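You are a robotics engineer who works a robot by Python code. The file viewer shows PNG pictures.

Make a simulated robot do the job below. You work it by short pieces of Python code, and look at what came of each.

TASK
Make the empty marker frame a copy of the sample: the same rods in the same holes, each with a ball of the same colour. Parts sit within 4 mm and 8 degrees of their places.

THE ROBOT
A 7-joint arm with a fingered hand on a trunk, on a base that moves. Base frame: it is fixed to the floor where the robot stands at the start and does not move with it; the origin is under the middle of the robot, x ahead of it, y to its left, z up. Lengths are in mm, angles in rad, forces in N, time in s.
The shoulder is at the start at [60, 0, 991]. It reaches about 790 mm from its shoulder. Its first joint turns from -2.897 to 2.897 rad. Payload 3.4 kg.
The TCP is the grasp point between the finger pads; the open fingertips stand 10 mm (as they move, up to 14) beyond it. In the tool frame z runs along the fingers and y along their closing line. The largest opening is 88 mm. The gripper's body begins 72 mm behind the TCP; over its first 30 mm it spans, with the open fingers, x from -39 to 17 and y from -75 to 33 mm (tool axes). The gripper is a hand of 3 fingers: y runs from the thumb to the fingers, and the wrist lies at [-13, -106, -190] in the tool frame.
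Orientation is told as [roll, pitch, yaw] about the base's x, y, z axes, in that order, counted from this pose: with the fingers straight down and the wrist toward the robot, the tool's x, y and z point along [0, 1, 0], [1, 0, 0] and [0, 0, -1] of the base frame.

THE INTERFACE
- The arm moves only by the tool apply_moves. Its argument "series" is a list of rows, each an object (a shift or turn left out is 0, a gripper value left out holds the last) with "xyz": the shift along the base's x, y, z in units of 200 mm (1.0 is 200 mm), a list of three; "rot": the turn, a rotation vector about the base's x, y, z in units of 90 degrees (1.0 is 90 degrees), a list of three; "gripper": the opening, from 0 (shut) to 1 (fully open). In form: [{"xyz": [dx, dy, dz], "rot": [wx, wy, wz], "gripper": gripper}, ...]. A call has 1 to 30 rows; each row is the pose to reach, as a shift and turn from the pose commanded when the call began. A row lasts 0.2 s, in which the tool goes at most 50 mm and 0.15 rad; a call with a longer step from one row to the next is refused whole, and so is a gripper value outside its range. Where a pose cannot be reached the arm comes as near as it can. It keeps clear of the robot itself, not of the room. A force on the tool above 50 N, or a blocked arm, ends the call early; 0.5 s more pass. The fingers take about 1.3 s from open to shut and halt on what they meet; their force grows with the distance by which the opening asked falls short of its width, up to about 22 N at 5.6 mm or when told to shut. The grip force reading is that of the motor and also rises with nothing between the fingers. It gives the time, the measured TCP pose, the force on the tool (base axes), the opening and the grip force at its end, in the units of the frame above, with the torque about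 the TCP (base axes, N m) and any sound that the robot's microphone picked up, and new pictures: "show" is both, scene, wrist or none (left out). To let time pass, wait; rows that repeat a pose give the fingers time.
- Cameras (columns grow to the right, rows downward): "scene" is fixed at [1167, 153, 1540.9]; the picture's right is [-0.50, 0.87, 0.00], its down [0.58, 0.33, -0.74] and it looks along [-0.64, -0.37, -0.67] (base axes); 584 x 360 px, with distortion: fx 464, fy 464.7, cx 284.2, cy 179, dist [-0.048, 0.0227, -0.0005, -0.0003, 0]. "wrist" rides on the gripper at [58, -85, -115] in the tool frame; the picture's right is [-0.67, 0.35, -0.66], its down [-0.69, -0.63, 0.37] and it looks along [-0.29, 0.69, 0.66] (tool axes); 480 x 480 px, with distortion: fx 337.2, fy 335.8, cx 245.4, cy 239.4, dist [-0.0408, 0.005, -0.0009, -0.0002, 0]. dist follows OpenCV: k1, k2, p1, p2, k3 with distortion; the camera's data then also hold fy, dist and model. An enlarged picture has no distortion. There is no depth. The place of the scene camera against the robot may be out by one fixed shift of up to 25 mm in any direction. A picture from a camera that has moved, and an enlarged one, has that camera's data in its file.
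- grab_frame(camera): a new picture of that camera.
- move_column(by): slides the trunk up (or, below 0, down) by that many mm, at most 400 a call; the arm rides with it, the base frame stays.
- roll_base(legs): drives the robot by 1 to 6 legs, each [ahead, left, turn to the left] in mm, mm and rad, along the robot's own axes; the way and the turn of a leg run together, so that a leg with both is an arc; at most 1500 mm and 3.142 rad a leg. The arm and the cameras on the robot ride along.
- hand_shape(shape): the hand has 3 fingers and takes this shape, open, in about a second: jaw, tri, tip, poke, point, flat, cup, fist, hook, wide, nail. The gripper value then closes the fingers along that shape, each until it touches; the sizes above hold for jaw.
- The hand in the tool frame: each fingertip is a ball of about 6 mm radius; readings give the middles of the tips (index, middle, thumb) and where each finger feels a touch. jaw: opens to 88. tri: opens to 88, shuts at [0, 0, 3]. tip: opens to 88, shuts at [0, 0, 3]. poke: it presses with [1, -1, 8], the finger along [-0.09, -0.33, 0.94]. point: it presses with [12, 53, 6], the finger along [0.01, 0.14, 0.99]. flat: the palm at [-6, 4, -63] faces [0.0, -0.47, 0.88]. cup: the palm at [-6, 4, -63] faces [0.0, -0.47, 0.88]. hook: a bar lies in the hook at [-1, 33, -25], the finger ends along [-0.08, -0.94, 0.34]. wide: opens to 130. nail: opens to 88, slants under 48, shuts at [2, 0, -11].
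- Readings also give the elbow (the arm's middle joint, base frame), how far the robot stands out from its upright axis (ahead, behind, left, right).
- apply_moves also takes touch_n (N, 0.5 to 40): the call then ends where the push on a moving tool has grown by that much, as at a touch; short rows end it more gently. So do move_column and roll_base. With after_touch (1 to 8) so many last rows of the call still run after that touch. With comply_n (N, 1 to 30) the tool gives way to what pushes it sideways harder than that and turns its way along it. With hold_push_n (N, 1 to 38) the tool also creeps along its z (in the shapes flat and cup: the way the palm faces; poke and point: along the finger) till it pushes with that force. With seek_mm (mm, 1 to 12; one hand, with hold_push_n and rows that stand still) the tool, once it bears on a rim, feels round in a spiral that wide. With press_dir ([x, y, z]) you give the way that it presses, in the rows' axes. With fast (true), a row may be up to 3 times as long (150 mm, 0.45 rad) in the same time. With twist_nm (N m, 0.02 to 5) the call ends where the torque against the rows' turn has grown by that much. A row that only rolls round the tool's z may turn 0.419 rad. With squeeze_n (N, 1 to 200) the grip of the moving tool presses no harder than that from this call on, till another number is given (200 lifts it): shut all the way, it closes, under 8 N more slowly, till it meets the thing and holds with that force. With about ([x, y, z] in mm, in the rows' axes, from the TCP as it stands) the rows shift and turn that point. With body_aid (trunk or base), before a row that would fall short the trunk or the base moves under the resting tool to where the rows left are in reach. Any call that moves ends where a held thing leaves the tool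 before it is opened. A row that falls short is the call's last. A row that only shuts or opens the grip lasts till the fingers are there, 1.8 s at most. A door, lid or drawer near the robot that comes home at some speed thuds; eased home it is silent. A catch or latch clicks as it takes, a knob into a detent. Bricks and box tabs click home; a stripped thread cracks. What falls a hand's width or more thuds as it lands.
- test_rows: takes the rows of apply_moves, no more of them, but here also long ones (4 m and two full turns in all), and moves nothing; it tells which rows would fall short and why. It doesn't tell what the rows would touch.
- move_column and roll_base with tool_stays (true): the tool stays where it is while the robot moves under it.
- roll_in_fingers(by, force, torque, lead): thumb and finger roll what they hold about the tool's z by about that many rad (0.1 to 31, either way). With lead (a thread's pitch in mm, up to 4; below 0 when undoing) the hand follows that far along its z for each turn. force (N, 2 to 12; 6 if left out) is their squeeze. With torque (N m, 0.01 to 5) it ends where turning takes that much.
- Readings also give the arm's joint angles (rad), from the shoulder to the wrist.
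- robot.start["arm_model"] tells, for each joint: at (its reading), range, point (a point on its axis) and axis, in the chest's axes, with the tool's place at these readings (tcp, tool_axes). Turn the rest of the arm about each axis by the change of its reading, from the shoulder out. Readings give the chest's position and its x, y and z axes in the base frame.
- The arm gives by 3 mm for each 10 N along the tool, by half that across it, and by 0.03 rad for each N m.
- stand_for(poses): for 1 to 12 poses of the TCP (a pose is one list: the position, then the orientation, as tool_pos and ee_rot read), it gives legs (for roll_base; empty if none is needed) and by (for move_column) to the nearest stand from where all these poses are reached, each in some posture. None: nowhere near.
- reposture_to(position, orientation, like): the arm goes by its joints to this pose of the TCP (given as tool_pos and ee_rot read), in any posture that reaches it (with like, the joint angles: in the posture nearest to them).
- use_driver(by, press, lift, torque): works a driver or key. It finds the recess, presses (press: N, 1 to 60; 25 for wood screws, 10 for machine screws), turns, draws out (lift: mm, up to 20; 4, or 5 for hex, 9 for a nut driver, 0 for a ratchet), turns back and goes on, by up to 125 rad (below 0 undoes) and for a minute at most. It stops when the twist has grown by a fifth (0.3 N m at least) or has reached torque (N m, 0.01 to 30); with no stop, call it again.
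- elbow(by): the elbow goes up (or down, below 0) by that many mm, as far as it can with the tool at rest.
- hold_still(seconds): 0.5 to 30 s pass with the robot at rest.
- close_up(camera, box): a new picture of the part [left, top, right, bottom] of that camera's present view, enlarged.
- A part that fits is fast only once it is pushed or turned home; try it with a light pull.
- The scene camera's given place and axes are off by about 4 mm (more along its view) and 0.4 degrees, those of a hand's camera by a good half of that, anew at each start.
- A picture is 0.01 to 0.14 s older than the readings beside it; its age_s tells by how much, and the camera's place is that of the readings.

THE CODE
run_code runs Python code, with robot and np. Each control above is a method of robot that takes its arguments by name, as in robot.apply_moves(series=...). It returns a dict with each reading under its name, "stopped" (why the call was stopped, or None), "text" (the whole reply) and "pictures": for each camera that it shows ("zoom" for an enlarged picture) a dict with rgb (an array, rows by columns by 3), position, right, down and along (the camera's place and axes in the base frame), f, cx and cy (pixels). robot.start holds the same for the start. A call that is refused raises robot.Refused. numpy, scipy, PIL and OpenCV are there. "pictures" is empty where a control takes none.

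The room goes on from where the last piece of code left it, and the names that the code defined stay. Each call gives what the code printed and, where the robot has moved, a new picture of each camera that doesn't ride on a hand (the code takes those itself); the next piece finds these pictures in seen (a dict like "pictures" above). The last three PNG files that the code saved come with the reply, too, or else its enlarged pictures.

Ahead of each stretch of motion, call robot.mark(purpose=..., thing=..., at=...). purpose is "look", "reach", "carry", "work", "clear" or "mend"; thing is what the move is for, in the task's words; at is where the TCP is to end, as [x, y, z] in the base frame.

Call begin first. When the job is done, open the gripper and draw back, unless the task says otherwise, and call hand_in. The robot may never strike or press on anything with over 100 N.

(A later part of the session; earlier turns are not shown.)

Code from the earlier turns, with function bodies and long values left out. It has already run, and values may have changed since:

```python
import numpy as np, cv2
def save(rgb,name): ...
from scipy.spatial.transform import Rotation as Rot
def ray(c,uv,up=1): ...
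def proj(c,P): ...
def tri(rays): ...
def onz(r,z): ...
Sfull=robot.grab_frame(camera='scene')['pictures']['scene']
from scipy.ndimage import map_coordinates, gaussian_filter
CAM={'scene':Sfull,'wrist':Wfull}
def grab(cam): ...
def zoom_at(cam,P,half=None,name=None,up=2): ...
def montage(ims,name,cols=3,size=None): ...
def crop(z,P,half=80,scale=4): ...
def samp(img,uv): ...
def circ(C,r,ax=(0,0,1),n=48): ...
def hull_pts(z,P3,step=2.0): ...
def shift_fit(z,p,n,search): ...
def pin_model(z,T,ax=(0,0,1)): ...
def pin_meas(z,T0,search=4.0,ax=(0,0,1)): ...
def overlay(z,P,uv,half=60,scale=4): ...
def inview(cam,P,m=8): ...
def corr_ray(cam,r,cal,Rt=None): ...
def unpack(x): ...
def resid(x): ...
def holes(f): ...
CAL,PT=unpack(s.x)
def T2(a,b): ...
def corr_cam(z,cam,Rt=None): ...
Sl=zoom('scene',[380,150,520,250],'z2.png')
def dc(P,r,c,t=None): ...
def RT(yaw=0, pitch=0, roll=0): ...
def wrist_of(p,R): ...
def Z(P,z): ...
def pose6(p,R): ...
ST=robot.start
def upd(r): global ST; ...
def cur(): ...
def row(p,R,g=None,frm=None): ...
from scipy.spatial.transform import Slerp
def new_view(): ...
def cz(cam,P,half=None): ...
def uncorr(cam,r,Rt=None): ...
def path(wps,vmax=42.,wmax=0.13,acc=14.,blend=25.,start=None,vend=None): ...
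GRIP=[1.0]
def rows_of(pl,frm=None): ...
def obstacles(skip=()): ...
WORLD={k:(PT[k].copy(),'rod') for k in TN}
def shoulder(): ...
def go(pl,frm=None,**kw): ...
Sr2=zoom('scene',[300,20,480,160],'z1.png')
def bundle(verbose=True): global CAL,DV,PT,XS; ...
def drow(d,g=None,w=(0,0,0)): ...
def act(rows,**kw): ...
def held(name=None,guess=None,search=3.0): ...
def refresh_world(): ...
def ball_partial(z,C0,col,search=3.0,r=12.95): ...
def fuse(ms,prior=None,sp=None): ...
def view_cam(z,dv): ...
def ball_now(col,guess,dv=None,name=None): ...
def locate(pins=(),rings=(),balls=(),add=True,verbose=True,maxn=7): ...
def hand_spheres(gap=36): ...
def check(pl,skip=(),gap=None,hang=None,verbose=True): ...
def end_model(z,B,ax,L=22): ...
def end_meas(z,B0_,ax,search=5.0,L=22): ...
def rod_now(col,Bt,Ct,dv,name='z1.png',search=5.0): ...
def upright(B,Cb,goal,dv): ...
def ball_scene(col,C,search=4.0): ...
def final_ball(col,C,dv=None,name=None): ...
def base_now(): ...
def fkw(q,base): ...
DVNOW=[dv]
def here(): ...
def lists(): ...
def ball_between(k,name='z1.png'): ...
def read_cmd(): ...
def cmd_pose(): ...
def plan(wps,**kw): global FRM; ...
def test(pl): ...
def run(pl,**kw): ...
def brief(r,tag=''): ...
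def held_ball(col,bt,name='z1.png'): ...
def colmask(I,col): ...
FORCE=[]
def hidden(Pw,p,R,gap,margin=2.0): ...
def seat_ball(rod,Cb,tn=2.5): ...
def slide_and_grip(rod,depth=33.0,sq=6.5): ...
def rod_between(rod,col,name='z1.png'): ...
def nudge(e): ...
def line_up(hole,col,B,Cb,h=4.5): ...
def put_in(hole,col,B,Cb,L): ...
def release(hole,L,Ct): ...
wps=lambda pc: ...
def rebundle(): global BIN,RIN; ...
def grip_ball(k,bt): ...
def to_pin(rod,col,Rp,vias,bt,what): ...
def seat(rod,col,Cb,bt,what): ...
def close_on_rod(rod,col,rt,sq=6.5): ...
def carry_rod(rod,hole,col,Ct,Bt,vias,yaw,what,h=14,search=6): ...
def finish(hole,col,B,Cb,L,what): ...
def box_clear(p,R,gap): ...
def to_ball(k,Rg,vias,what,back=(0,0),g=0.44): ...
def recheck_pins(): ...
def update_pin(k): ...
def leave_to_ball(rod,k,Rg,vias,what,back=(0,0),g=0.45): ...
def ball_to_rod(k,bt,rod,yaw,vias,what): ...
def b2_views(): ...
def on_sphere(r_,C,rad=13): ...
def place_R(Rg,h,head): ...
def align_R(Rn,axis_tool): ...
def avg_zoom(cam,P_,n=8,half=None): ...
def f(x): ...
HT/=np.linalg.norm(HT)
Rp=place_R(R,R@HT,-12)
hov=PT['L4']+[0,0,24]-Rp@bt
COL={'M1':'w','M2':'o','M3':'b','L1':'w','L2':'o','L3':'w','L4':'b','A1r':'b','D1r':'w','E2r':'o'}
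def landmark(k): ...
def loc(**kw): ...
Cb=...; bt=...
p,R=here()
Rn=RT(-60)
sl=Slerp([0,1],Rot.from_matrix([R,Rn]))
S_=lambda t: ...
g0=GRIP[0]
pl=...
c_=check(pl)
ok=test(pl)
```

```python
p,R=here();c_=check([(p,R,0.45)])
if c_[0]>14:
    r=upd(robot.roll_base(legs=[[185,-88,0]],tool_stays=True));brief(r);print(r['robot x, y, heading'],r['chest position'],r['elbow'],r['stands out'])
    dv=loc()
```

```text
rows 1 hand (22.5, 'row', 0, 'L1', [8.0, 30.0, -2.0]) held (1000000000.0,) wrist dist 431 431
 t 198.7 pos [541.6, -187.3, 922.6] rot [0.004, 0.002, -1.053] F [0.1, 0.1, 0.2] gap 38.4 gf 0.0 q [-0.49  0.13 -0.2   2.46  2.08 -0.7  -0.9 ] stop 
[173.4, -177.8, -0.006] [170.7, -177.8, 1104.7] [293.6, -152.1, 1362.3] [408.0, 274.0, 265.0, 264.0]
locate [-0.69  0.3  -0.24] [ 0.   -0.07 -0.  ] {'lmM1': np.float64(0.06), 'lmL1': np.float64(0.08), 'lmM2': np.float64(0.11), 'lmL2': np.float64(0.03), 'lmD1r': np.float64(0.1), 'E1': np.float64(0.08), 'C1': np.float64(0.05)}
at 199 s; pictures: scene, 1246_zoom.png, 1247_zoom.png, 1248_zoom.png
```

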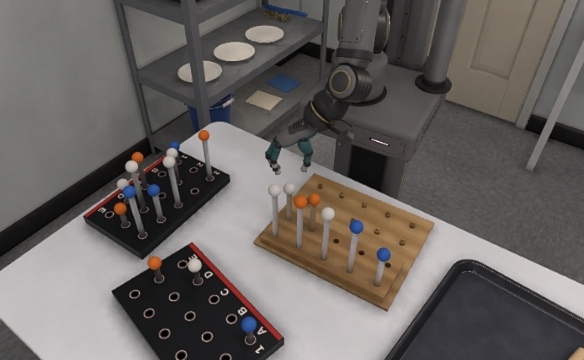

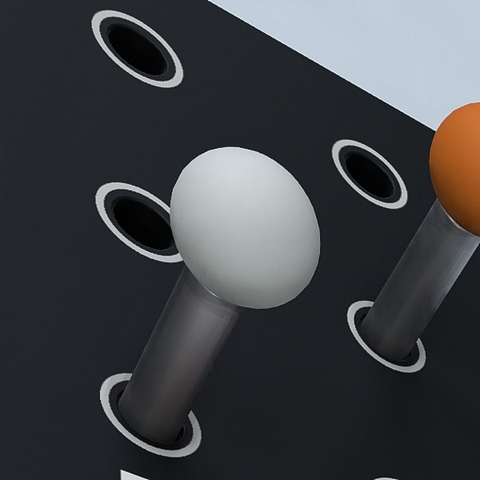

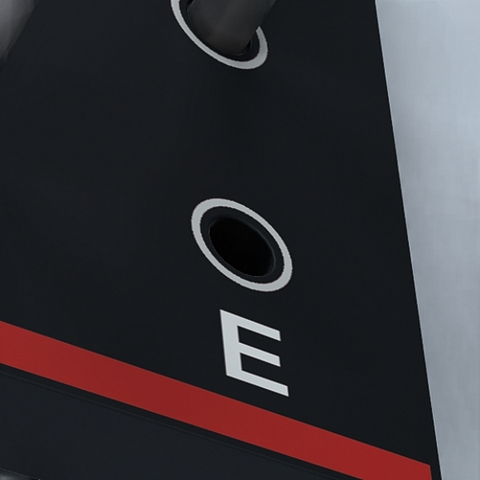

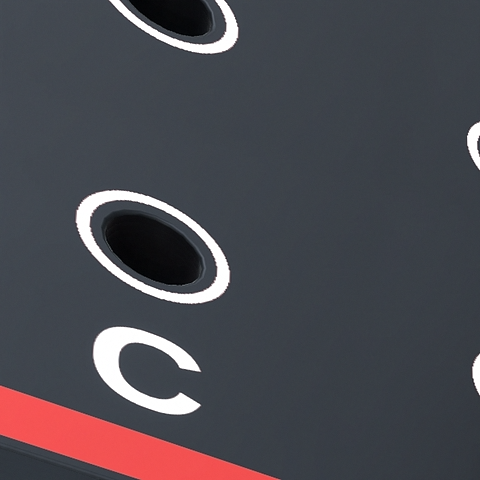

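```python
RIN=np.array([-1.0,-0.5,0]);DEPTH=33.0
def to_rod(rod,Rg,vias,what,pre=None,g=0.44):
    C=landmark(rod)
    if C is not None and np.linalg.norm(C-WORLD[rod][0])<3: WORLD[rod]=(C,'rodball')
    C=WORLD[rod][0];tgt=C-[0,0,DEPTH]-Z(Rg@RIN,0)
    wp=lambda pc:vias(pc)+[(tgt+[0,0,62],Rg,g,14),(tgt+[0,0,14],Rg,g)]
    if pre is None: pl=plan(wp(here()[0]),acc=12);sk=()
    else:
        g0=GRIP[0];GRIP[0]=0.55;pl=plan(wp(here()[0]),acc=12);GRIP[0]=g0;sk=(pre[0]+'r',)
    c_=check(pl,skip=sk);c2=check([(tgt,Rg,g)],skip=(rod,))
    if not(test(pl) and c_[0]>3.5 and c2[0]>3.5): print('NOT MOVED');return None
    if pre is not None: pc=release(*pre);pl=plan(wp(pc),acc=12)
    robot.mark(purpose='reach',thing=what,at=[float(x) for x in tgt.round()])
    r=run(pl);dv=loc();p,R=here();Cb,Ct=held_ball(COL[rod],R.T@(C-p));print('ball off',Cb-C)
    goal=Z(0.5*(Cb+PT[rod]),C[2]-DEPTH)-Z(R@RIN,0);p,R=here();d=goal-p;print('to go',d);return d
def grip_rod(rod,d,sq=6.5):
    r=act([drow(d*[0.8,0.8,0.5]),drow(d*[1,1,0.9]),drow(d),drow(d,0.0)],squeeze_n=sq);DVNOW[0]=np.zeros(6);print('tips',r['fingertips'])
    C=WORLD[rod][0];dv=loc();p,R=here();zw=view_cam(zoom_at('wrist',C,70),dv);mw=ball_partial(zw,C,COL[rod],9.0)
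    Cb,Ct=held_ball(COL[rod],R.T@(onz(mw['ray'],C[2])-p));p,R=here()
    Bt=R.T@(Z(PT[rod],761.8)-p);print('ball off',Cb-C,'Ct',Ct,'Bt',Bt);return Ct,Bt
d=to_rod('M1',RT(-57),lambda pc:[],'medium rod with white ball for B2')
```

```text
rows 5 hand (5.7, 'row', 2, 'M1', [-0.0, -26.0, 3.0]) held (1000000000.0,) wrist dist 260 270
rows 1 hand (11.5, 'row', 0, 'L1', [11.0, 26.0, -68.0]) held (1000000000.0,) wrist dist 273 273
 t 200.3 pos [550.3, -185.8, 852.8] rot [0.0, 0.0, -0.999] F [0.1, -0.7, 0.4] gap 38.3 gf 0.0 q [-0.52  0.43 -0.22  2.42  1.77 -0.54 -0.54] stop 
locate [ 0.02  0.45 -0.4 ] [ 0.   -0.04 -0.  ] {'lmM2': np.float64(0.07), 'lmL1': np.float64(0.09), 'E1': np.float64(0.02)}
locate [ 0.02  0.46 -0.39] [ 0.   -0.04 -0.  ] {'lmM2': np.float64(0.07), 'lmL1': np.float64(0.09), 'E1': np.float64(0.02)}
ball [ 550.84 -185.67  872.09] in tool [  0.27   0.57 -19.68] n 90 144 miss 0.02
ball off [0.18 0.07 0.06]
to go [  1.51  -0.29 -13.38]
at 200 s; pictures: scene, z1.png
```

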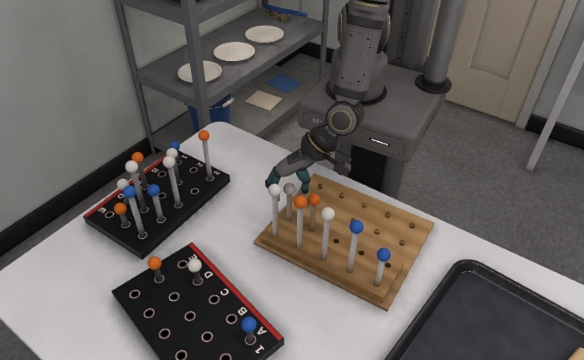

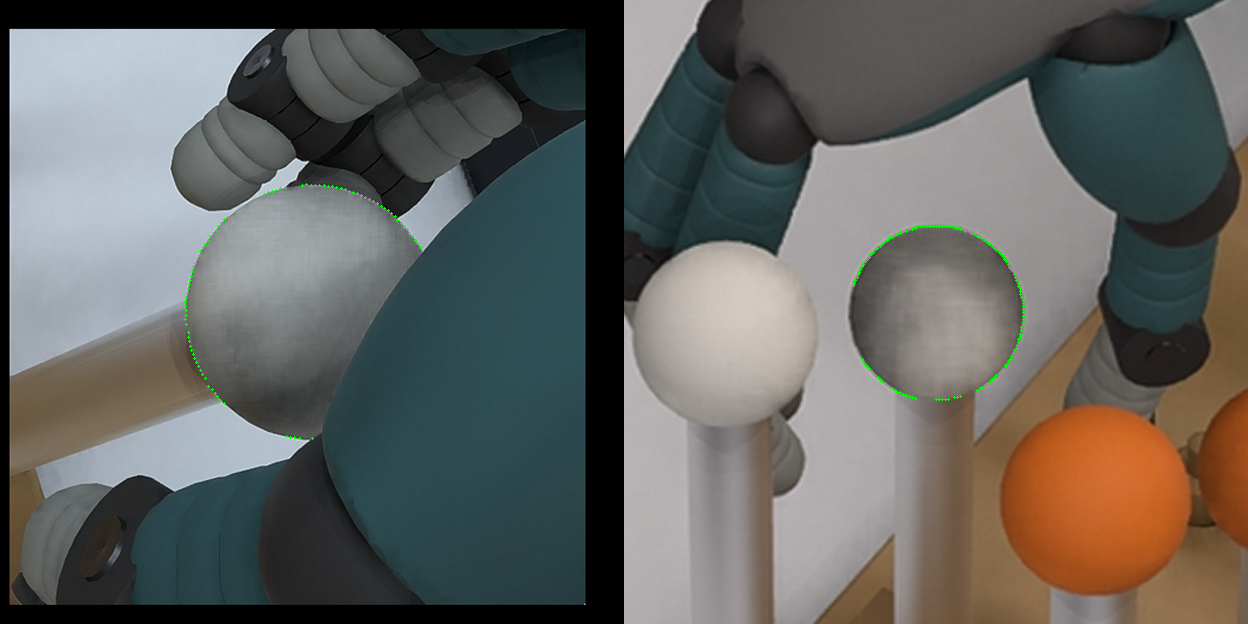

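```python
Ct,Bt=grip_rod('M1',d)
if np.linalg.norm((Ct-Bt)[:2])<12:
    AX=lambda y:align_R(RT(y),Ct-Bt)
    B,Cb=carry_rod('M1','B2','w',Ct,Bt,lambda p,R,hov,Rp:[(p+[0,0,55],R,0,25),([580,-270,915],AX(-52),0,35),([690,-262,925],AX(-38),0,50),(hov+[-40,-15,60],Rp,0,40)],-19,'medium rod with white ball to hole B2',search=9)
```

```text
t 203.1 pos [552.2, -186.3, 840.7] rot [0.0, 0.0, -0.999] F [-0.1, 0.5, -0.6] gap 4.3 gf 4.7 q [-0.52  0.48 -0.23  2.4   1.72 -0.52 -0.47] stop 
    {'touch': [[2.8, 3.6, 3.5], [-6.4, 4.9, 3.4], [0.6, -5.4, 3.4]]}
tips [[6.9, 5.7, 2.1], [-7.6, 8.1, 3.2], [0.1, -10.0, 1.2]]
locate [-0.32 -0.3   0.06] [ 0.   -0.02 -0.03] {'lmM2': np.float64(0.06), 'lmL1': np.float64(0.07)}
locate [-0.32 -0.3   0.06] [ 0.   -0.02 -0.03] {'lmM2': np.float64(0.06), 'lmL1': np.float64(0.07)}
ball [ 551.07 -187.62  872.16] in tool [ -1.23   0.41 -31.4 ] n 62 55 miss 0.04
ball off [ 0.4  -1.88  0.14] Ct [ -1.23   0.41 -31.4 ] Bt [-0.68 -1.37 78.96]
rows 17 hand (10.1, 'row', 0, 'L1', [11.0, 26.0, -68.0]) held (25.8, 'row', 3, 'L1') wrist dist 262 540
rows 1 hand (39.2, 'row', 0, 'A1r', [1.0, -35.0, -12.0]) held (1000000000.0,) wrist dist 544 544
 t 207.0 pos [877.1, -175.0, 871.1] rot [-0.005, -0.017, -0.33] F [-0.8, -0.2, 0.2] gap 3.4 gf 4.7 q [ 0.06  1.15  0.24  0.94  2.3  -0.55 -2.23] stop 
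    {'touch': [[3.3, 2.9, 3.1], [-6.3, 5.1, 2.5], [-0.4, -6.5, 3.2]]}
tips [[6.9, 5.7, 2.1], [-7.6, 7.6, 3.1], [-0.5, -10.5, 2.8]]
locate [ 0.51 -1.14  0.14] [-0.02  0.01 -0.  ] {'B2': np.float64(0.02), 'B3': np.float64(0.04), 'C2': np.float64(0.03), 'B1': np.float64(0.04), 'A2': np.float64(0.02), 'A3': np.float64(0.03), 'D2': np.float64(0.02)}
end [ 876.46 -176.47  793.  ] tool [-0.29 -2.31 78.22] miss 0.03 | ball [ 876.65 -175.96  903.17] tool [ -0.3   -0.43 -31.94] scene | len 110.2 lean deg [0.1  0.27]
diff [ -0.68   2.72 -15.26]
at 207 s; pictures: scene, z1.png
```

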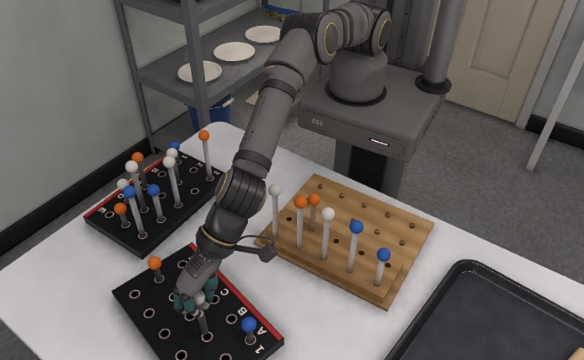

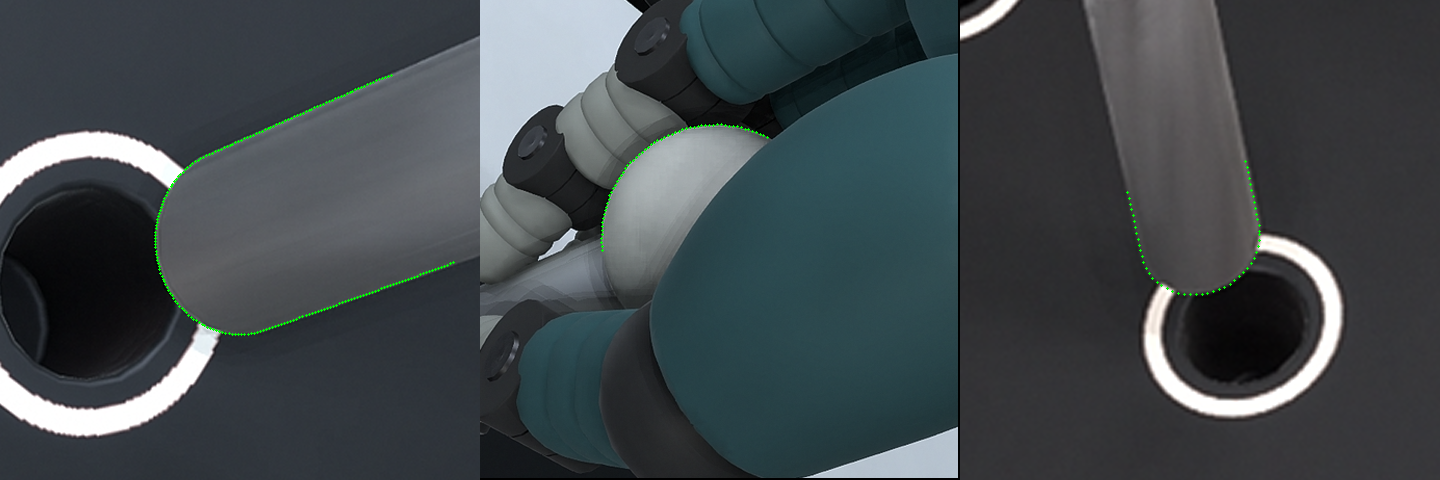

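```python
Cb,Ct=finish('B2','w',B,Cb,91.1,'set the medium rod into hole B2')
```

```text
move [ -0.81   2.35 -10.76] [ 0.27 -0.1   0.  ]
 t 208.0 pos [876.2, -171.1, 861.2] rot [-0.005, -0.017, -0.33] F [0.7, -0.3, -0.5] gap 4.4 gf 4.2 q [ 0.05  1.17  0.23  0.94  2.28 -0.53 -2.2 ] stop 
    {'touch': [[2.9, 3.7, 2.2], [-5.7, 4.4, 2.5], [-1.2, -6.2, 3.4]]}
locate [-0.12 -0.97  0.3 ] [-0.01 -0.04  0.1 ] {'lmA1r': np.float64(0.13), 'B2': np.float64(0.05), 'A2': np.float64(0.02), 'B1': np.float64(0.02), 'B3': np.float64(0.03), 'C2': np.float64(0.06), 'A3': np.float64(0.01)}
end [ 874.35 -172.64  783.32] tool [-0.7  -2.79 78.15] miss 0.05 | ball [ 875.83 -172.82  893.59] tool [ -0.95   0.55 -32.08] scene | len 110.3 lean deg [ 0.77 -0.1 ]
diff [ 1.43 -1.11 -5.58]
 t 210.0 pos [877.8, -171.9, 837.1] rot [-0.008, -0.019, -0.33] F [0.5, 0.3, 1.4] gap 4.5 gf 4.3 q [ 0.04  1.24  0.22  0.89  2.26 -0.51 -2.18] stop 
    {'touch': [[3.2, 2.5, 3.0], [-6.0, 5.5, 3.3], [-0.5, -5.3, 3.7]]}
locate [ 0.36 -1.7  -0.64] [-0.   -0.   -0.01] {'B2': np.float64(0.02), 'lmA1r': np.float64(0.01), 'A2': np.float64(0.03), 'B3': np.float64(0.02), 'B1': np.float64(0.03), 'C2': np.float64(0.01), 'A3': np.float64(0.01)}
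ball [ 877.98 -173.99  869.08] in tool [ -0.69   0.58 -32.61] n 70 70 miss 0.05
ball from its place [ 2.2  -0.24  0.24]
at 210 s; pictures: scene, z1.png, z2.png
```

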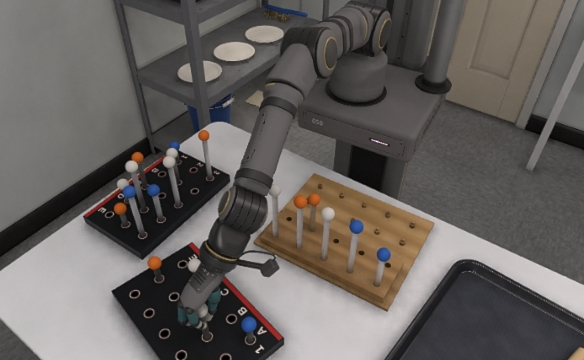

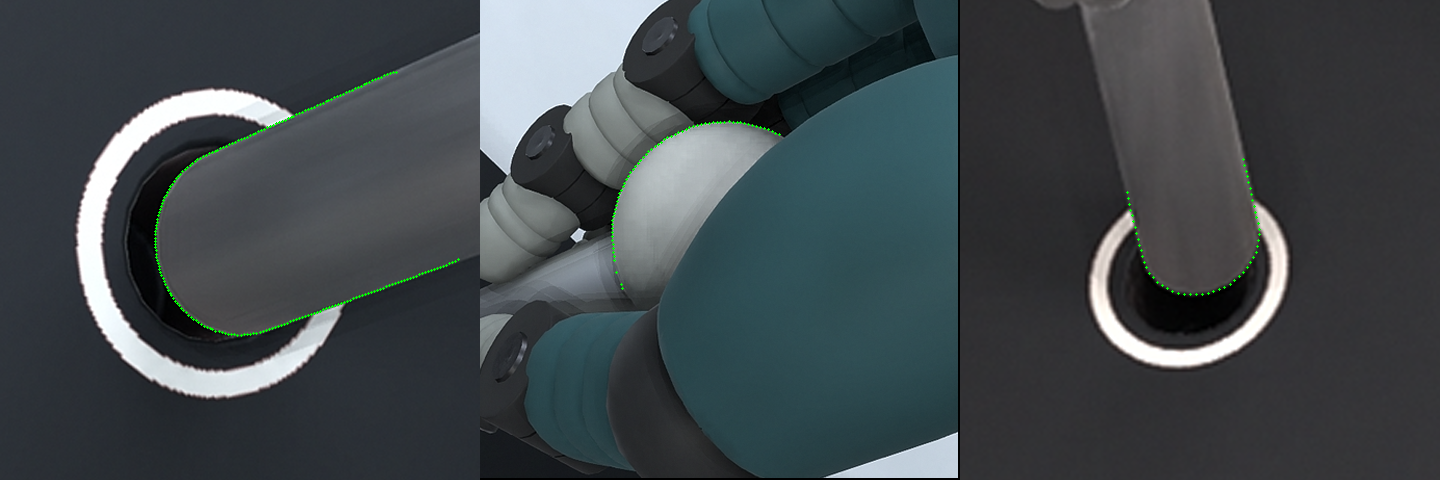

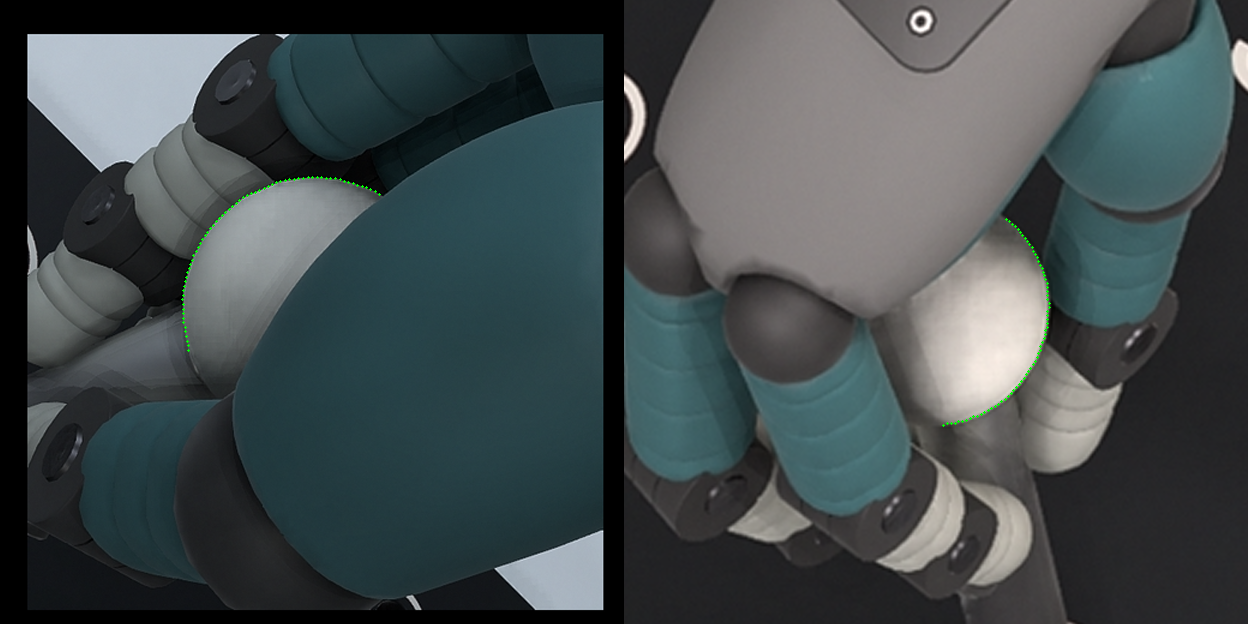

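```python
COL['B2r']='w';R=here()[1]
d=to_rod('M2',RT(-57),lambda pc:[(pc+[0,0,12],R,0.55,6),(pc+[0,0,95],R,0.55,30),([660,-140,958],RT(-45),0.46,40),([553,-126,950],RT(-57),0.44,22)],'medium rod with orange ball for C1',pre=('B2',91.1,Ct))
print('B2',landmark('B2r')-WORLD['B2r'][0])
```

```text
rows 16 hand (5.7, 'row', 13, 'M2', [-0.0, -26.0, 3.0]) held (1000000000.0,) wrist dist 288 543
rows 1 hand (11.7, 'row', 0, 'L2', [11.0, 26.0, -68.0]) held (1000000000.0,) wrist dist 298 298
 t 211.7 pos [876.8, -172.2, 834.9] rot [-0.006, -0.017, -0.329] F [-0.2, 0.1, 0.2] gap 48.6 gf 0.1 q [ 0.04  1.25  0.22  0.89  2.26 -0.51 -2.18] stop 
    {'mean force': [-0.06, 0.03, 0.69]}
 t 215.3 pos [553.9, -126.2, 851.8] rot [-0.001, -0.002, -0.991] F [-0.3, 0.2, 0.0] gap 38.2 gf 0.1 q [-0.52  0.47 -0.03  2.32  1.94 -0.68 -0.58] stop 
locate [-0.2  -0.18  0.81] [ 0.02 -0.04  0.03] {'lmL2': np.float64(0.05), 'lmL1': np.float64(0.06), 'lmD1r': np.float64(0.13), 'E1': np.float64(0.08), 'D2': np.float64(0.06)}
locate [-0.2  -0.19  0.81] [ 0.02 -0.04  0.03] {'lmL2': np.float64(0.05), 'lmL1': np.float64(0.06), 'lmD1r': np.float64(0.13), 'E1': np.float64(0.08), 'D2': np.float64(0.06)}
ball [ 554.31 -125.73  871.8 ] in tool [  0.87  -0.17 -19.19] n 111 170 miss 0.04
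ball off [-0.18 -0.04 -0.23]
to go [  2.     0.95 -13.58]
B2 [ 0.23 -0.47  0.15]
at 215 s; pictures: scene, z1.png
```

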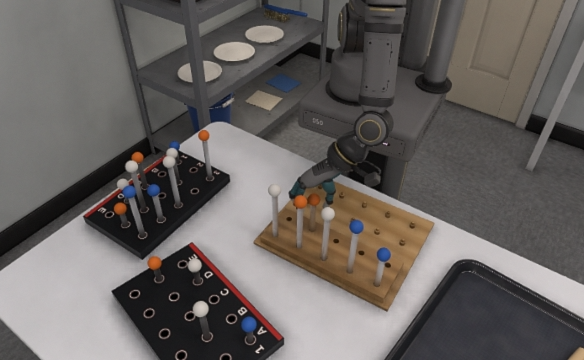

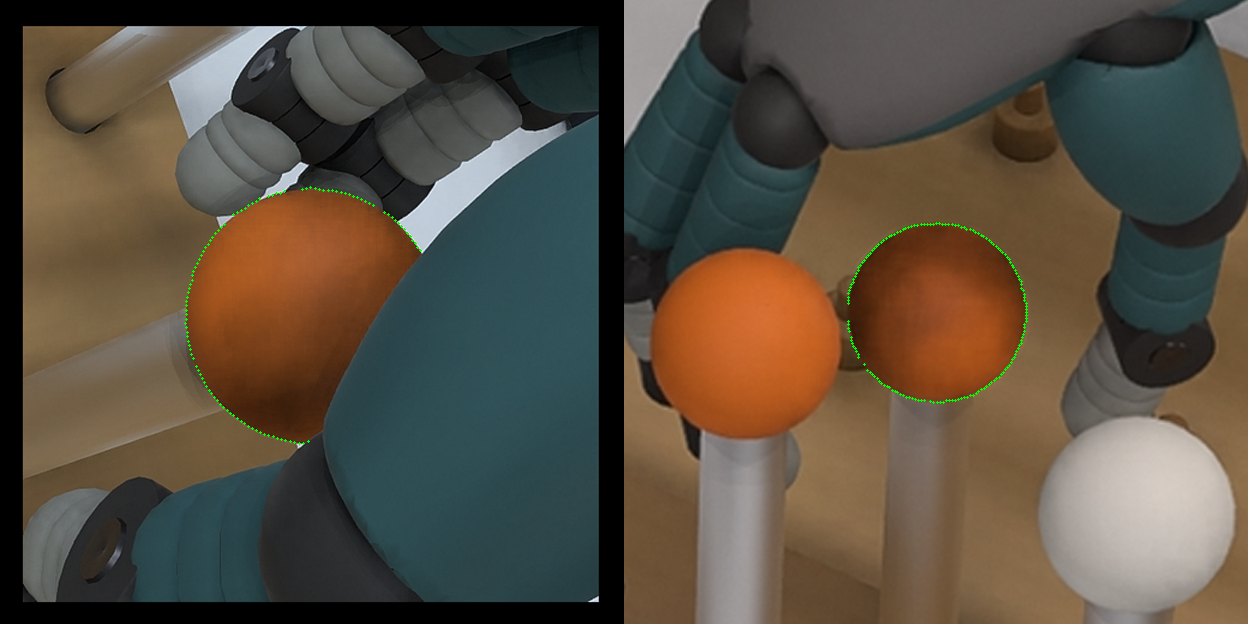

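```python
Ct,Bt=grip_rod('M2',d)
if np.linalg.norm((Ct-Bt)[:2])<12:
    AX=lambda y:align_R(RT(y),Ct-Bt)
    B,Cb=carry_rod('M2','C1','o',Ct,Bt,lambda p,R,hov,Rp:[(p+[0,0,50],R,0,20),([540,-185,898],AX(-66),0,25),([575,-272,905],AX(-56),0,35),([690,-255,915],AX(-38),0,45),(hov+[-25,0,45],Rp,0,30)],-19,'medium rod with orange ball to hole C1',search=9)
```

```text
t 218.0 pos [556.7, -125.6, 839.9] rot [-0.001, -0.002, -0.991] F [-0.3, 0.0, -0.4] gap 4.0 gf 5.3 q [-0.52  0.52 -0.04  2.3   1.9  -0.67 -0.52] stop 
    {'touch': [[3.0, 2.1, 1.8], [-5.0, 5.3, 3.7], [-0.8, -5.1, 3.0]]}
tips [[6.8, 4.4, 2.1], [-6.4, 9.3, 4.7], [1.6, -9.1, 1.9]]
locate [-1.02  0.75 -0.78] [ 0.01 -0.04  0.01] {'lmL2': np.float64(0.06), 'lmL1': np.float64(0.12), 'E1': np.float64(0.03)}
locate [-1.03  0.76 -0.78] [ 0.01 -0.04  0.01] {'lmL2': np.float64(0.06), 'lmL1': np.float64(0.12), 'E1': np.float64(0.03)}
ball [ 554.83 -127.3   872.02] in tool [ -2.07   1.67 -32.9 ] n 71 127 miss 0.11
ball off [ 0.33 -1.61 -0.  ] Ct [ -2.07   1.67 -32.9 ] Bt [-0.95 -0.15 77.32]
rows 17 hand (10.1, 'row', 0, 'L2', [11.0, 26.0, -68.0]) held (28.4, 'row', 2, 'L2') wrist dist 267 469
rows 1 hand (25.3, 'row', 0, 'B2r', [11.0, 40.0, -29.0]) held (1000000000.0,) wrist dist 474 474
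 t 221.9 pos [804.8, -206.9, 868.7] rot [-0.006, -0.013, -0.334] F [-0.4, 0.5, -0.9] gap 1.8 gf 6.9 q [ 0.09  0.87  0.11  1.47  2.09 -0.31 -1.92] stop 
    {'touch': [[3.0, 0.6, 2.4], [-5.1, 5.7, 3.9], [-1.5, -5.3, 3.6]]}
tips [[6.8, 3.9, 2.2], [-6.4, 9.3, 4.7], [1.1, -9.1, 3.1]]
locate [-0.69  0.6  -0.38] [ 0.01 -0.01  0.02] {'lmB2r': np.float64(0.05), 'C1': np.float64(0.04), 'B1': np.float64(0.02), 'C2': np.float64(0.02), 'C3': np.float64(0.03), 'E1': np.float64(0.03), 'A2': np.float64(0.02)}
end [ 800.55 -200.93  791.01] tool [ 4.37 -6.13 77.21] miss 1.5 | ball [ 805.7  -210.89  900.43] tool [ -4.01   3.43 -32.04] scene | len 110.0 lean deg [ 2.68 -5.19]
diff [  5.05  -7.98 -13.28]
at 222 s; pictures: scene, z1.png
```

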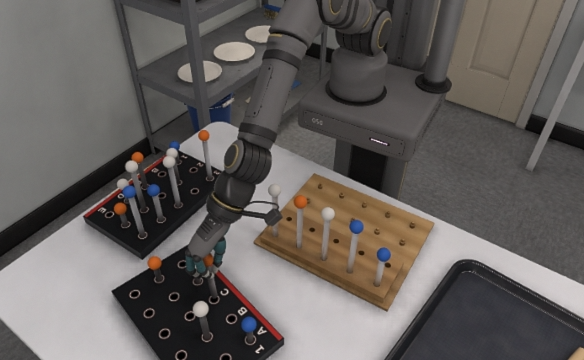

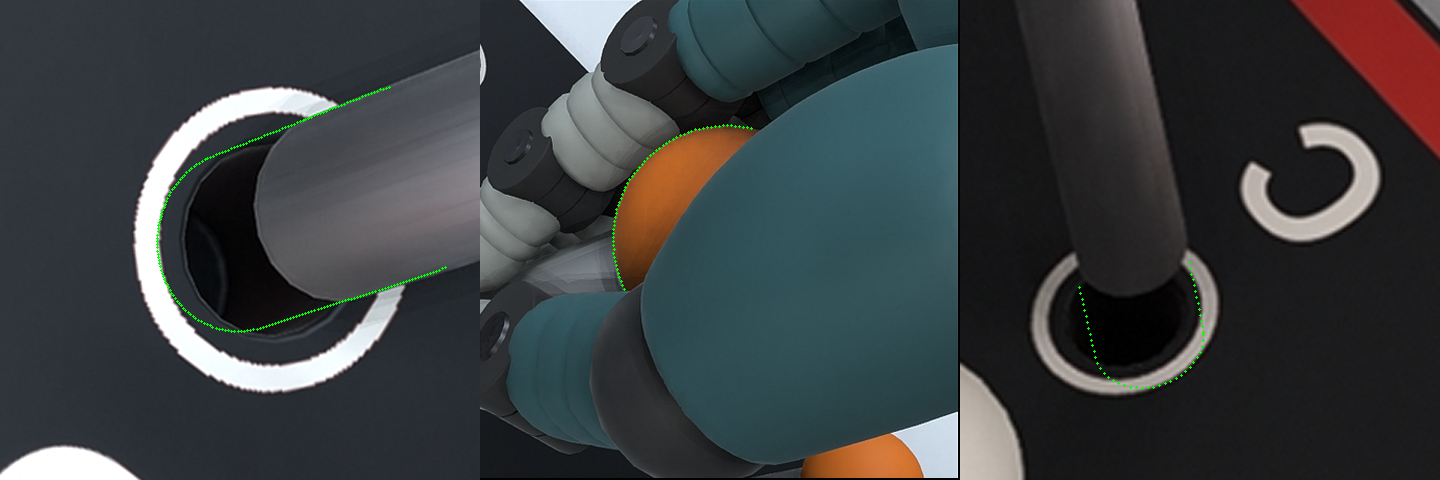

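```python
def end_score(z,g,B,ax,L,e=1.3):
    p_,n_=end_model(z,B,ax,L);H,Wd=g.shape;k=(p_[:,0]>3)&(p_[:,0]<Wd-4)&(p_[:,1]>3)&(p_[:,1]<H-4)
    return p_[k],n_[k]
def pol(g,q,n_,e,thr):
    a=samp(g,q-e*n_);b_=samp(g,q+e*n_);a2=samp(g,q-3*e*n_)
    s_=np.sqrt(np.clip(np.minimum(a,a2+12)-b_,0,30));s_=np.where((b_>thr)&(a<b_-15),3.0,s_);s_=np.where((a>thr)&(a>1.6*np.median(a2)),0,s_)
    return s_.mean(-1)
def end_meas(z,B0_,ax,search=5.0,L=22):
    B=np.array(B0_,float);D=np.linalg.norm(B-z['position']);g=gaussian_filter(z['rgb'].astype(float).mean(2),0.8);thr=0.72*np.percentile(g,99.7);px=z['f']/D
    p_,n_=end_score(z,g,B,ax,L);st=max(1.,search*px/16);gr=np.arange(-search*px,search*px+.1,st);S=np.array(np.meshgrid(gr,gr)).reshape(2,-1).T
    v_=pol(g,p_[None]+S[:,None],n_,max(1.3,0.7*st),thr);r_=ray(z,proj(z,B)[0]+S[v_.argmax()]);B=r_[0]+r_[1]*D
    p_,n_=end_model(z,B,ax,L);s_,v2,p_=shift_fit(z,p_,n_,0.5*px);r_=ray(z,proj(z,B)[0]+s_)
    return dict(P=r_[0]+r_[1]*D,ray=r_,score=v_.max(),uv=p_+s_)
def rod_now(col,Bt,Ct,dv,name='z1.png',search=5.0):
    p,R=here();B=p+R@Bt;C=p+R@Ct;Ln=70.2+40*round((np.linalg.norm(Bt-Ct)-70.2)/40)
    zw=view_cam(zoom_at('wrist',C,70),dv);mw=ball_partial(zw,C,col,4.0);ms=None
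    if inview('scene',C,6): z,zs=cz('scene',C);ms=ball_partial(zs,C,col,4.0)
    if ms is not None and (ms['n']<25 or np.linalg.norm(tri([mw['ray'],ms['ray']])[1][0])>0.4): ms=None
    Cb=fuse([mw,ms],C,1.5 if ms is None else 3.0);ax=(Cb-B)/np.linalg.norm(Cb-B);B=Cb-ax*Ln
    zwb=view_cam(zoom_at('wrist',B),dv);zsb=cz('scene',B)[1] if inview('scene',B,3) else None
    def on_len(r_):
        o,d=r_;t=(Cb-o)@d;q=np.linalg.norm(Cb-o)**2-t*t;return o+d*(t+np.sqrt(Ln*Ln-q))
    for it in range(3):
        e1_=end_meas(zwb,B,ax,search if it==0 else 1.5,30);B=on_len(e1_['ray']);ax=(Cb-B)/Ln
    e2_=end_meas(zsb,B,ax,2.0,14) if zsb is not None else None;miss=None
    if e2_ is not None:
        B2,e=tri([e1_['ray'],e2_['ray']]);miss=np.linalg.norm(e[0])*2;print('   two cameras against length:',B2-B)
        if miss<0.6 and np.linalg.norm(B2-B)<1.5: B=B2
    ax=(Cb-B)/np.linalg.norm(Cb-B)
    ims=[overlay(zwb,B,e1_['uv'],150,1.6),overlay(zw,C,proj(zw,mw['pts']),230,1.04)]
    if e2_ is not None: ims.append(overlay(zsb,B,e2_['uv'],80,3))
    montage(ims,name,3)
    print('end',B,'tool',R.T@(B-p),'miss',None if miss is None else round(miss,2),'| ball',Cb,'tool',R.T@(Cb-p),'scene' if ms else 'wrist only','| len',np.linalg.norm(Cb-B).round(1),'lean deg',np.degrees(ax[:2]))
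    return B,Cb
B,Cb=rod_now('o',Bt,Ct,DVNOW[0],search=9);print('diff',PT['C1']-B)
```

```text
two cameras against length: [-0.07  0.1   0.23]
end [ 804.74 -206.92  790.53] tool [ 0.07 -0.22 77.8 ] miss 0.0 | ball [ 805.7  -210.89  900.43] tool [ -4.01   3.42 -32.04] scene | len 110.0 lean deg [ 0.5  -2.07]
diff [  0.86  -1.99 -12.79]
at 222 s; pictures: z1.png
```

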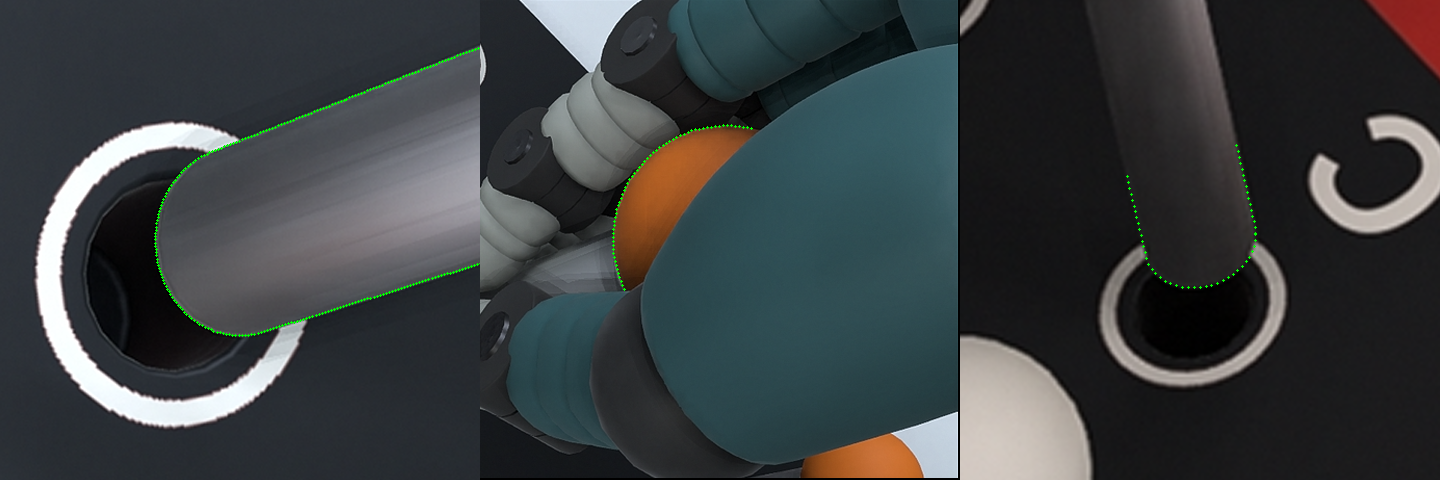

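```python
Cb,Ct=finish('C1','o',B,Cb,91.1,'set the medium rod into hole C1')
```

```text
move [ 0.18  0.82 -8.37] [-2.07 -0.5   0.  ]
 t 222.9 pos [806.7, -206.2, 860.7] rot [-0.041, -0.034, -0.33] F [0.3, -0.1, -0.4] gap 1.9 gf 6.6 q [ 0.01  0.89  0.04  1.47  2.04 -0.29 -1.83] stop 
    {'touch': [[2.6, 0.8, 2.3], [-4.2, 4.8, 4.3], [-0.6, -5.5, 3.5]]}
locate [ 0.67  0.16 -1.05] [0.06 0.02 0.02] {'lmB2r': np.float64(0.07), 'C1': np.float64(0.03), 'B1': np.float64(0.03), 'C2': np.float64(0.02), 'C3': np.float64(0.09), 'E1': np.float64(0.03), 'A2': np.float64(0.03)}
   two cameras against length: [-0.1   0.17  0.27]
end [ 805.76 -209.48  783.22] tool [-0.7  -2.96 76.47] miss 0.08 | ball [ 805.75 -209.17  893.16] tool [ -4.83   0.6  -33.33] scene | len 109.9 lean deg [-0.01  0.16]
diff [-0.16  0.58 -5.49]
 t 225.0 pos [806.4, -204.4, 835.9] rot [-0.041, -0.034, -0.33] F [-0.7, 0.1, -1.1] gap 2.6 gf 6.2 q [-0.03  0.95 -0.03  1.45  1.99 -0.25 -1.74] stop 
    {'touch': [[2.0, 0.8, 3.5], [-6.4, 5.0, 3.4], [-1.2, -5.9, 3.2]]}
locate [-0.13 -0.03 -0.77] [-0.04  0.   -0.01] {'C1': np.float64(0.02), 'B1': np.float64(0.04), 'C2': np.float64(0.03), 'lmB2r': np.float64(0.03), 'lmA1r': np.float64(0.03), 'C3': np.float64(0.05), 'E1': np.float64(0.03)}
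ball [ 805.69 -208.25  869.28] in tool [ -5.21   1.86 -33.92] n 66 50 miss 0.02
ball from its place [0.09 0.65 0.45]
at 225 s; pictures: scene, z1.png, z2.png
```

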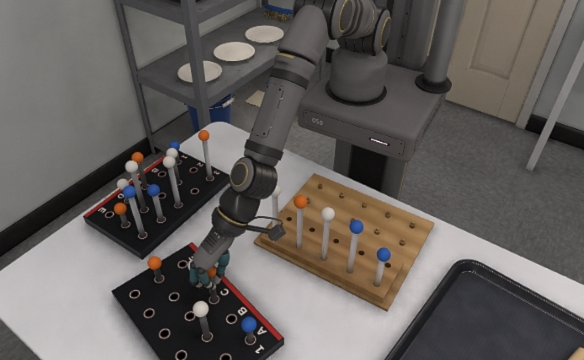

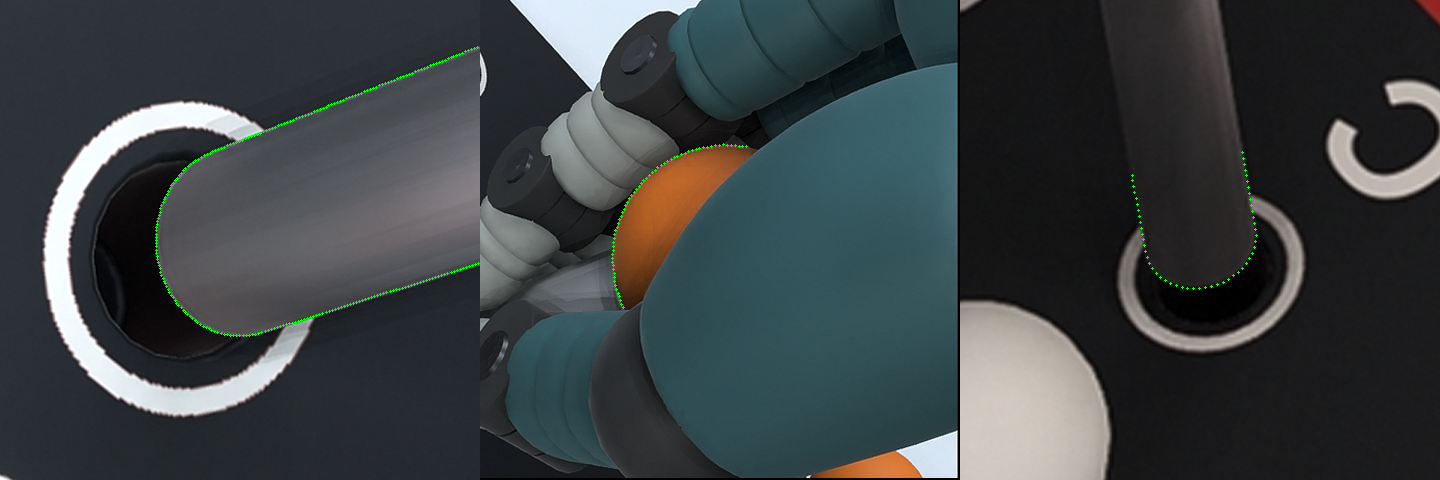

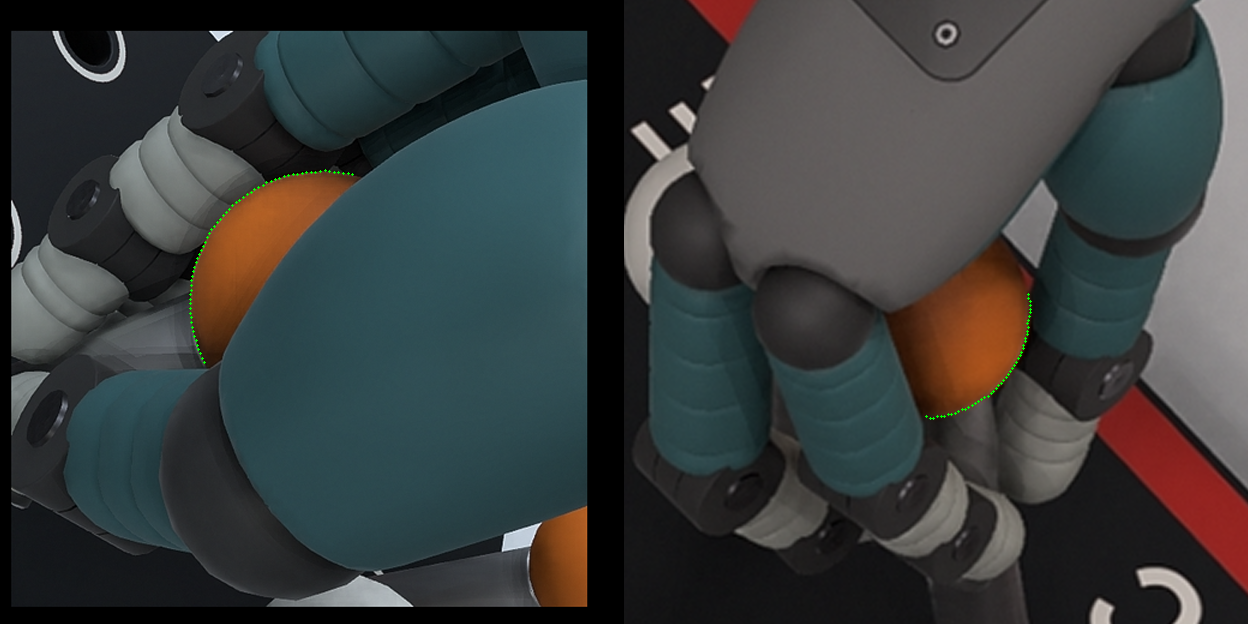

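```python
COL['C1r']='o';Ct_C1=Ct
def vline(z,a,b,off):
    r1=corr_ray('scene',ray(z,a,2),CAL);r2=corr_ray('scene',ray(z,b,2),CAL);d=r1[1][:2]/np.linalg.norm(r1[1][:2])+r2[1][:2]/np.linalg.norm(r2[1][:2]);return r1[0][:2]-off,d/np.linalg.norm(d)
for (a,b),(c,e) in [(((340,62),(262,380)),((412,613),(403,716))),(((580,140),(474,472)),((588,668),(578,716)))]:
    o1,d1=vline(Sl,a,b,np.array([0,0.4]));o2,d2=vline(Sr2,c,e,np.array([145,-171.2]))
    t=np.linalg.solve(np.c_[d1,-d2],o2-o1);print('column strip edge, from the base:',o1+t[0]*d1)
for uv in [(260,143),(330,175),(450,232)]: print('table edge',onz(corr_ray('scene',ray(Sfull,uv),CAL),752.5))
print(ST['robot x, y, heading'],ST['stands out'])
```

```text
column strip edge, from the base: [-108.71  -49.53]
column strip edge, from the base: [-101.91   65.89]
table edge [ 319.52 -406.81  752.5 ]
table edge [ 344.05 -179.7   752.5 ]
table edge [384.76 142.41 752.5 ]
[173.3, -177.7, -0.006] [674.0, 274.0, 265.0, 264.0]
at 225 s; pictures: none, as the robot has not moved
```

```python
p,R=here();g0=GRIP[0];GRIP[0]=0.55
wp=lambda pc:[(pc+[0,0,12],R,0.55,6),(pc+[0,0,80],R,0.55,25),([745,-120,940],RT(-15),0.48)]
pl=plan(wp(p),acc=12);c_=check(pl);ok=test(pl);GRIP[0]=g0
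if ok and c_[0]>6:
    pc=release('C1',91.1,Ct_C1);pl=plan(wp(pc),acc=12)
    robot.mark(purpose='reach',thing='medium rod with blue ball for D3',at=[619,51,839])
    r=run(pl);r=upd(robot.roll_base(legs=[[76,2,0]],tool_stays=True));brief(r);print(r['robot x, y, heading'],r['chest position'],r['stands out']);dv=loc()
    print('C1',landmark('C1r')-WORLD['C1r'][0])
    d=to_rod('M3',RT(5),lambda pc:[([680,30,942],RT(0),0.44,45),([619,52,930],RT(5),0.44,15)],'medium rod with blue ball for D3')
```

```text
rows 8 hand (22.5, 'row', 0, 'B2r', [11.0, 40.0, -29.0]) held (1000000000.0,) wrist dist 414 472
 t 226.8 pos [806.2, -205.3, 835.5] rot [-0.041, -0.034, -0.33] F [0.3, 0.0, 0.1] gap 47.5 gf 0.1 q [-0.04  0.95 -0.03  1.45  1.98 -0.25 -1.73] stop 
    {'mean force': [-0.09, 0.05, -0.05]}
 t 228.8 pos [742.7, -120.9, 940.8] rot [0.001, -0.001, -0.265] F [-0.4, 1.0, 0.5] gap 42.7 gf 0.1 q [-0.02  0.53  0.2   1.78  2.11 -0.41 -1.84] stop 
 t 231.0 pos [742.3, -120.5, 941.1] rot [0.001, -0.001, -0.263] F [0.4, 1.0, 0.2] gap 42.7 gf 0.1 q [-0.11  0.3   0.12  2.13  1.91 -0.33 -1.56] stop 
[245.4, -175.9, -0.002] [246.8, -175.8, 1104.8] [549.0, 276.0, 263.0, 263.0]
locate [-1.24  0.26 -0.59] [ 0.05 -0.03 -0.02] {'lmA1r': np.float64(0.05), 'B1': np.float64(0.01), 'C2': np.float64(0.02), 'E1': np.float64(0.04), 'B3': np.float64(0.02), 'A3': np.float64(0.04)}
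C1 [ 0.02 -0.42  0.15]
rows 11 hand (5.7, 'row', 8, 'M3', [-0.0, -26.0, 3.0]) held (1000000000.0,) wrist dist 292 336
rows 1 hand (14.9, 'row', 0, 'L4', [-22.0, -24.0, -90.0]) held (1000000000.0,) wrist dist 302 302
 t 233.7 pos [619.1, 53.5, 854.8] rot [0.002, 0.004, 0.084] F [-0.3, 0.5, 0.6] gap 37.8 gf 0.0 q [-0.49  0.49  0.3   2.3   1.22 -0.53 -0.69] stop 
locate [0.52 0.09 0.4 ] [-0.01 -0.01  0.02] {'E1': np.float64(0.01)}
locate [0.52 0.09 0.4 ] [-0.01 -0.01  0.02] {'E1': np.float64(0.01)}
ball [618.98  51.71 872.05] in tool [ -1.79  -0.87 -16.85] n 114 None miss None
ball off [0.21 0.33 0.02]
to go [ -0.27  -1.02 -16.17]
at 234 s; pictures: scene, z1.png
```

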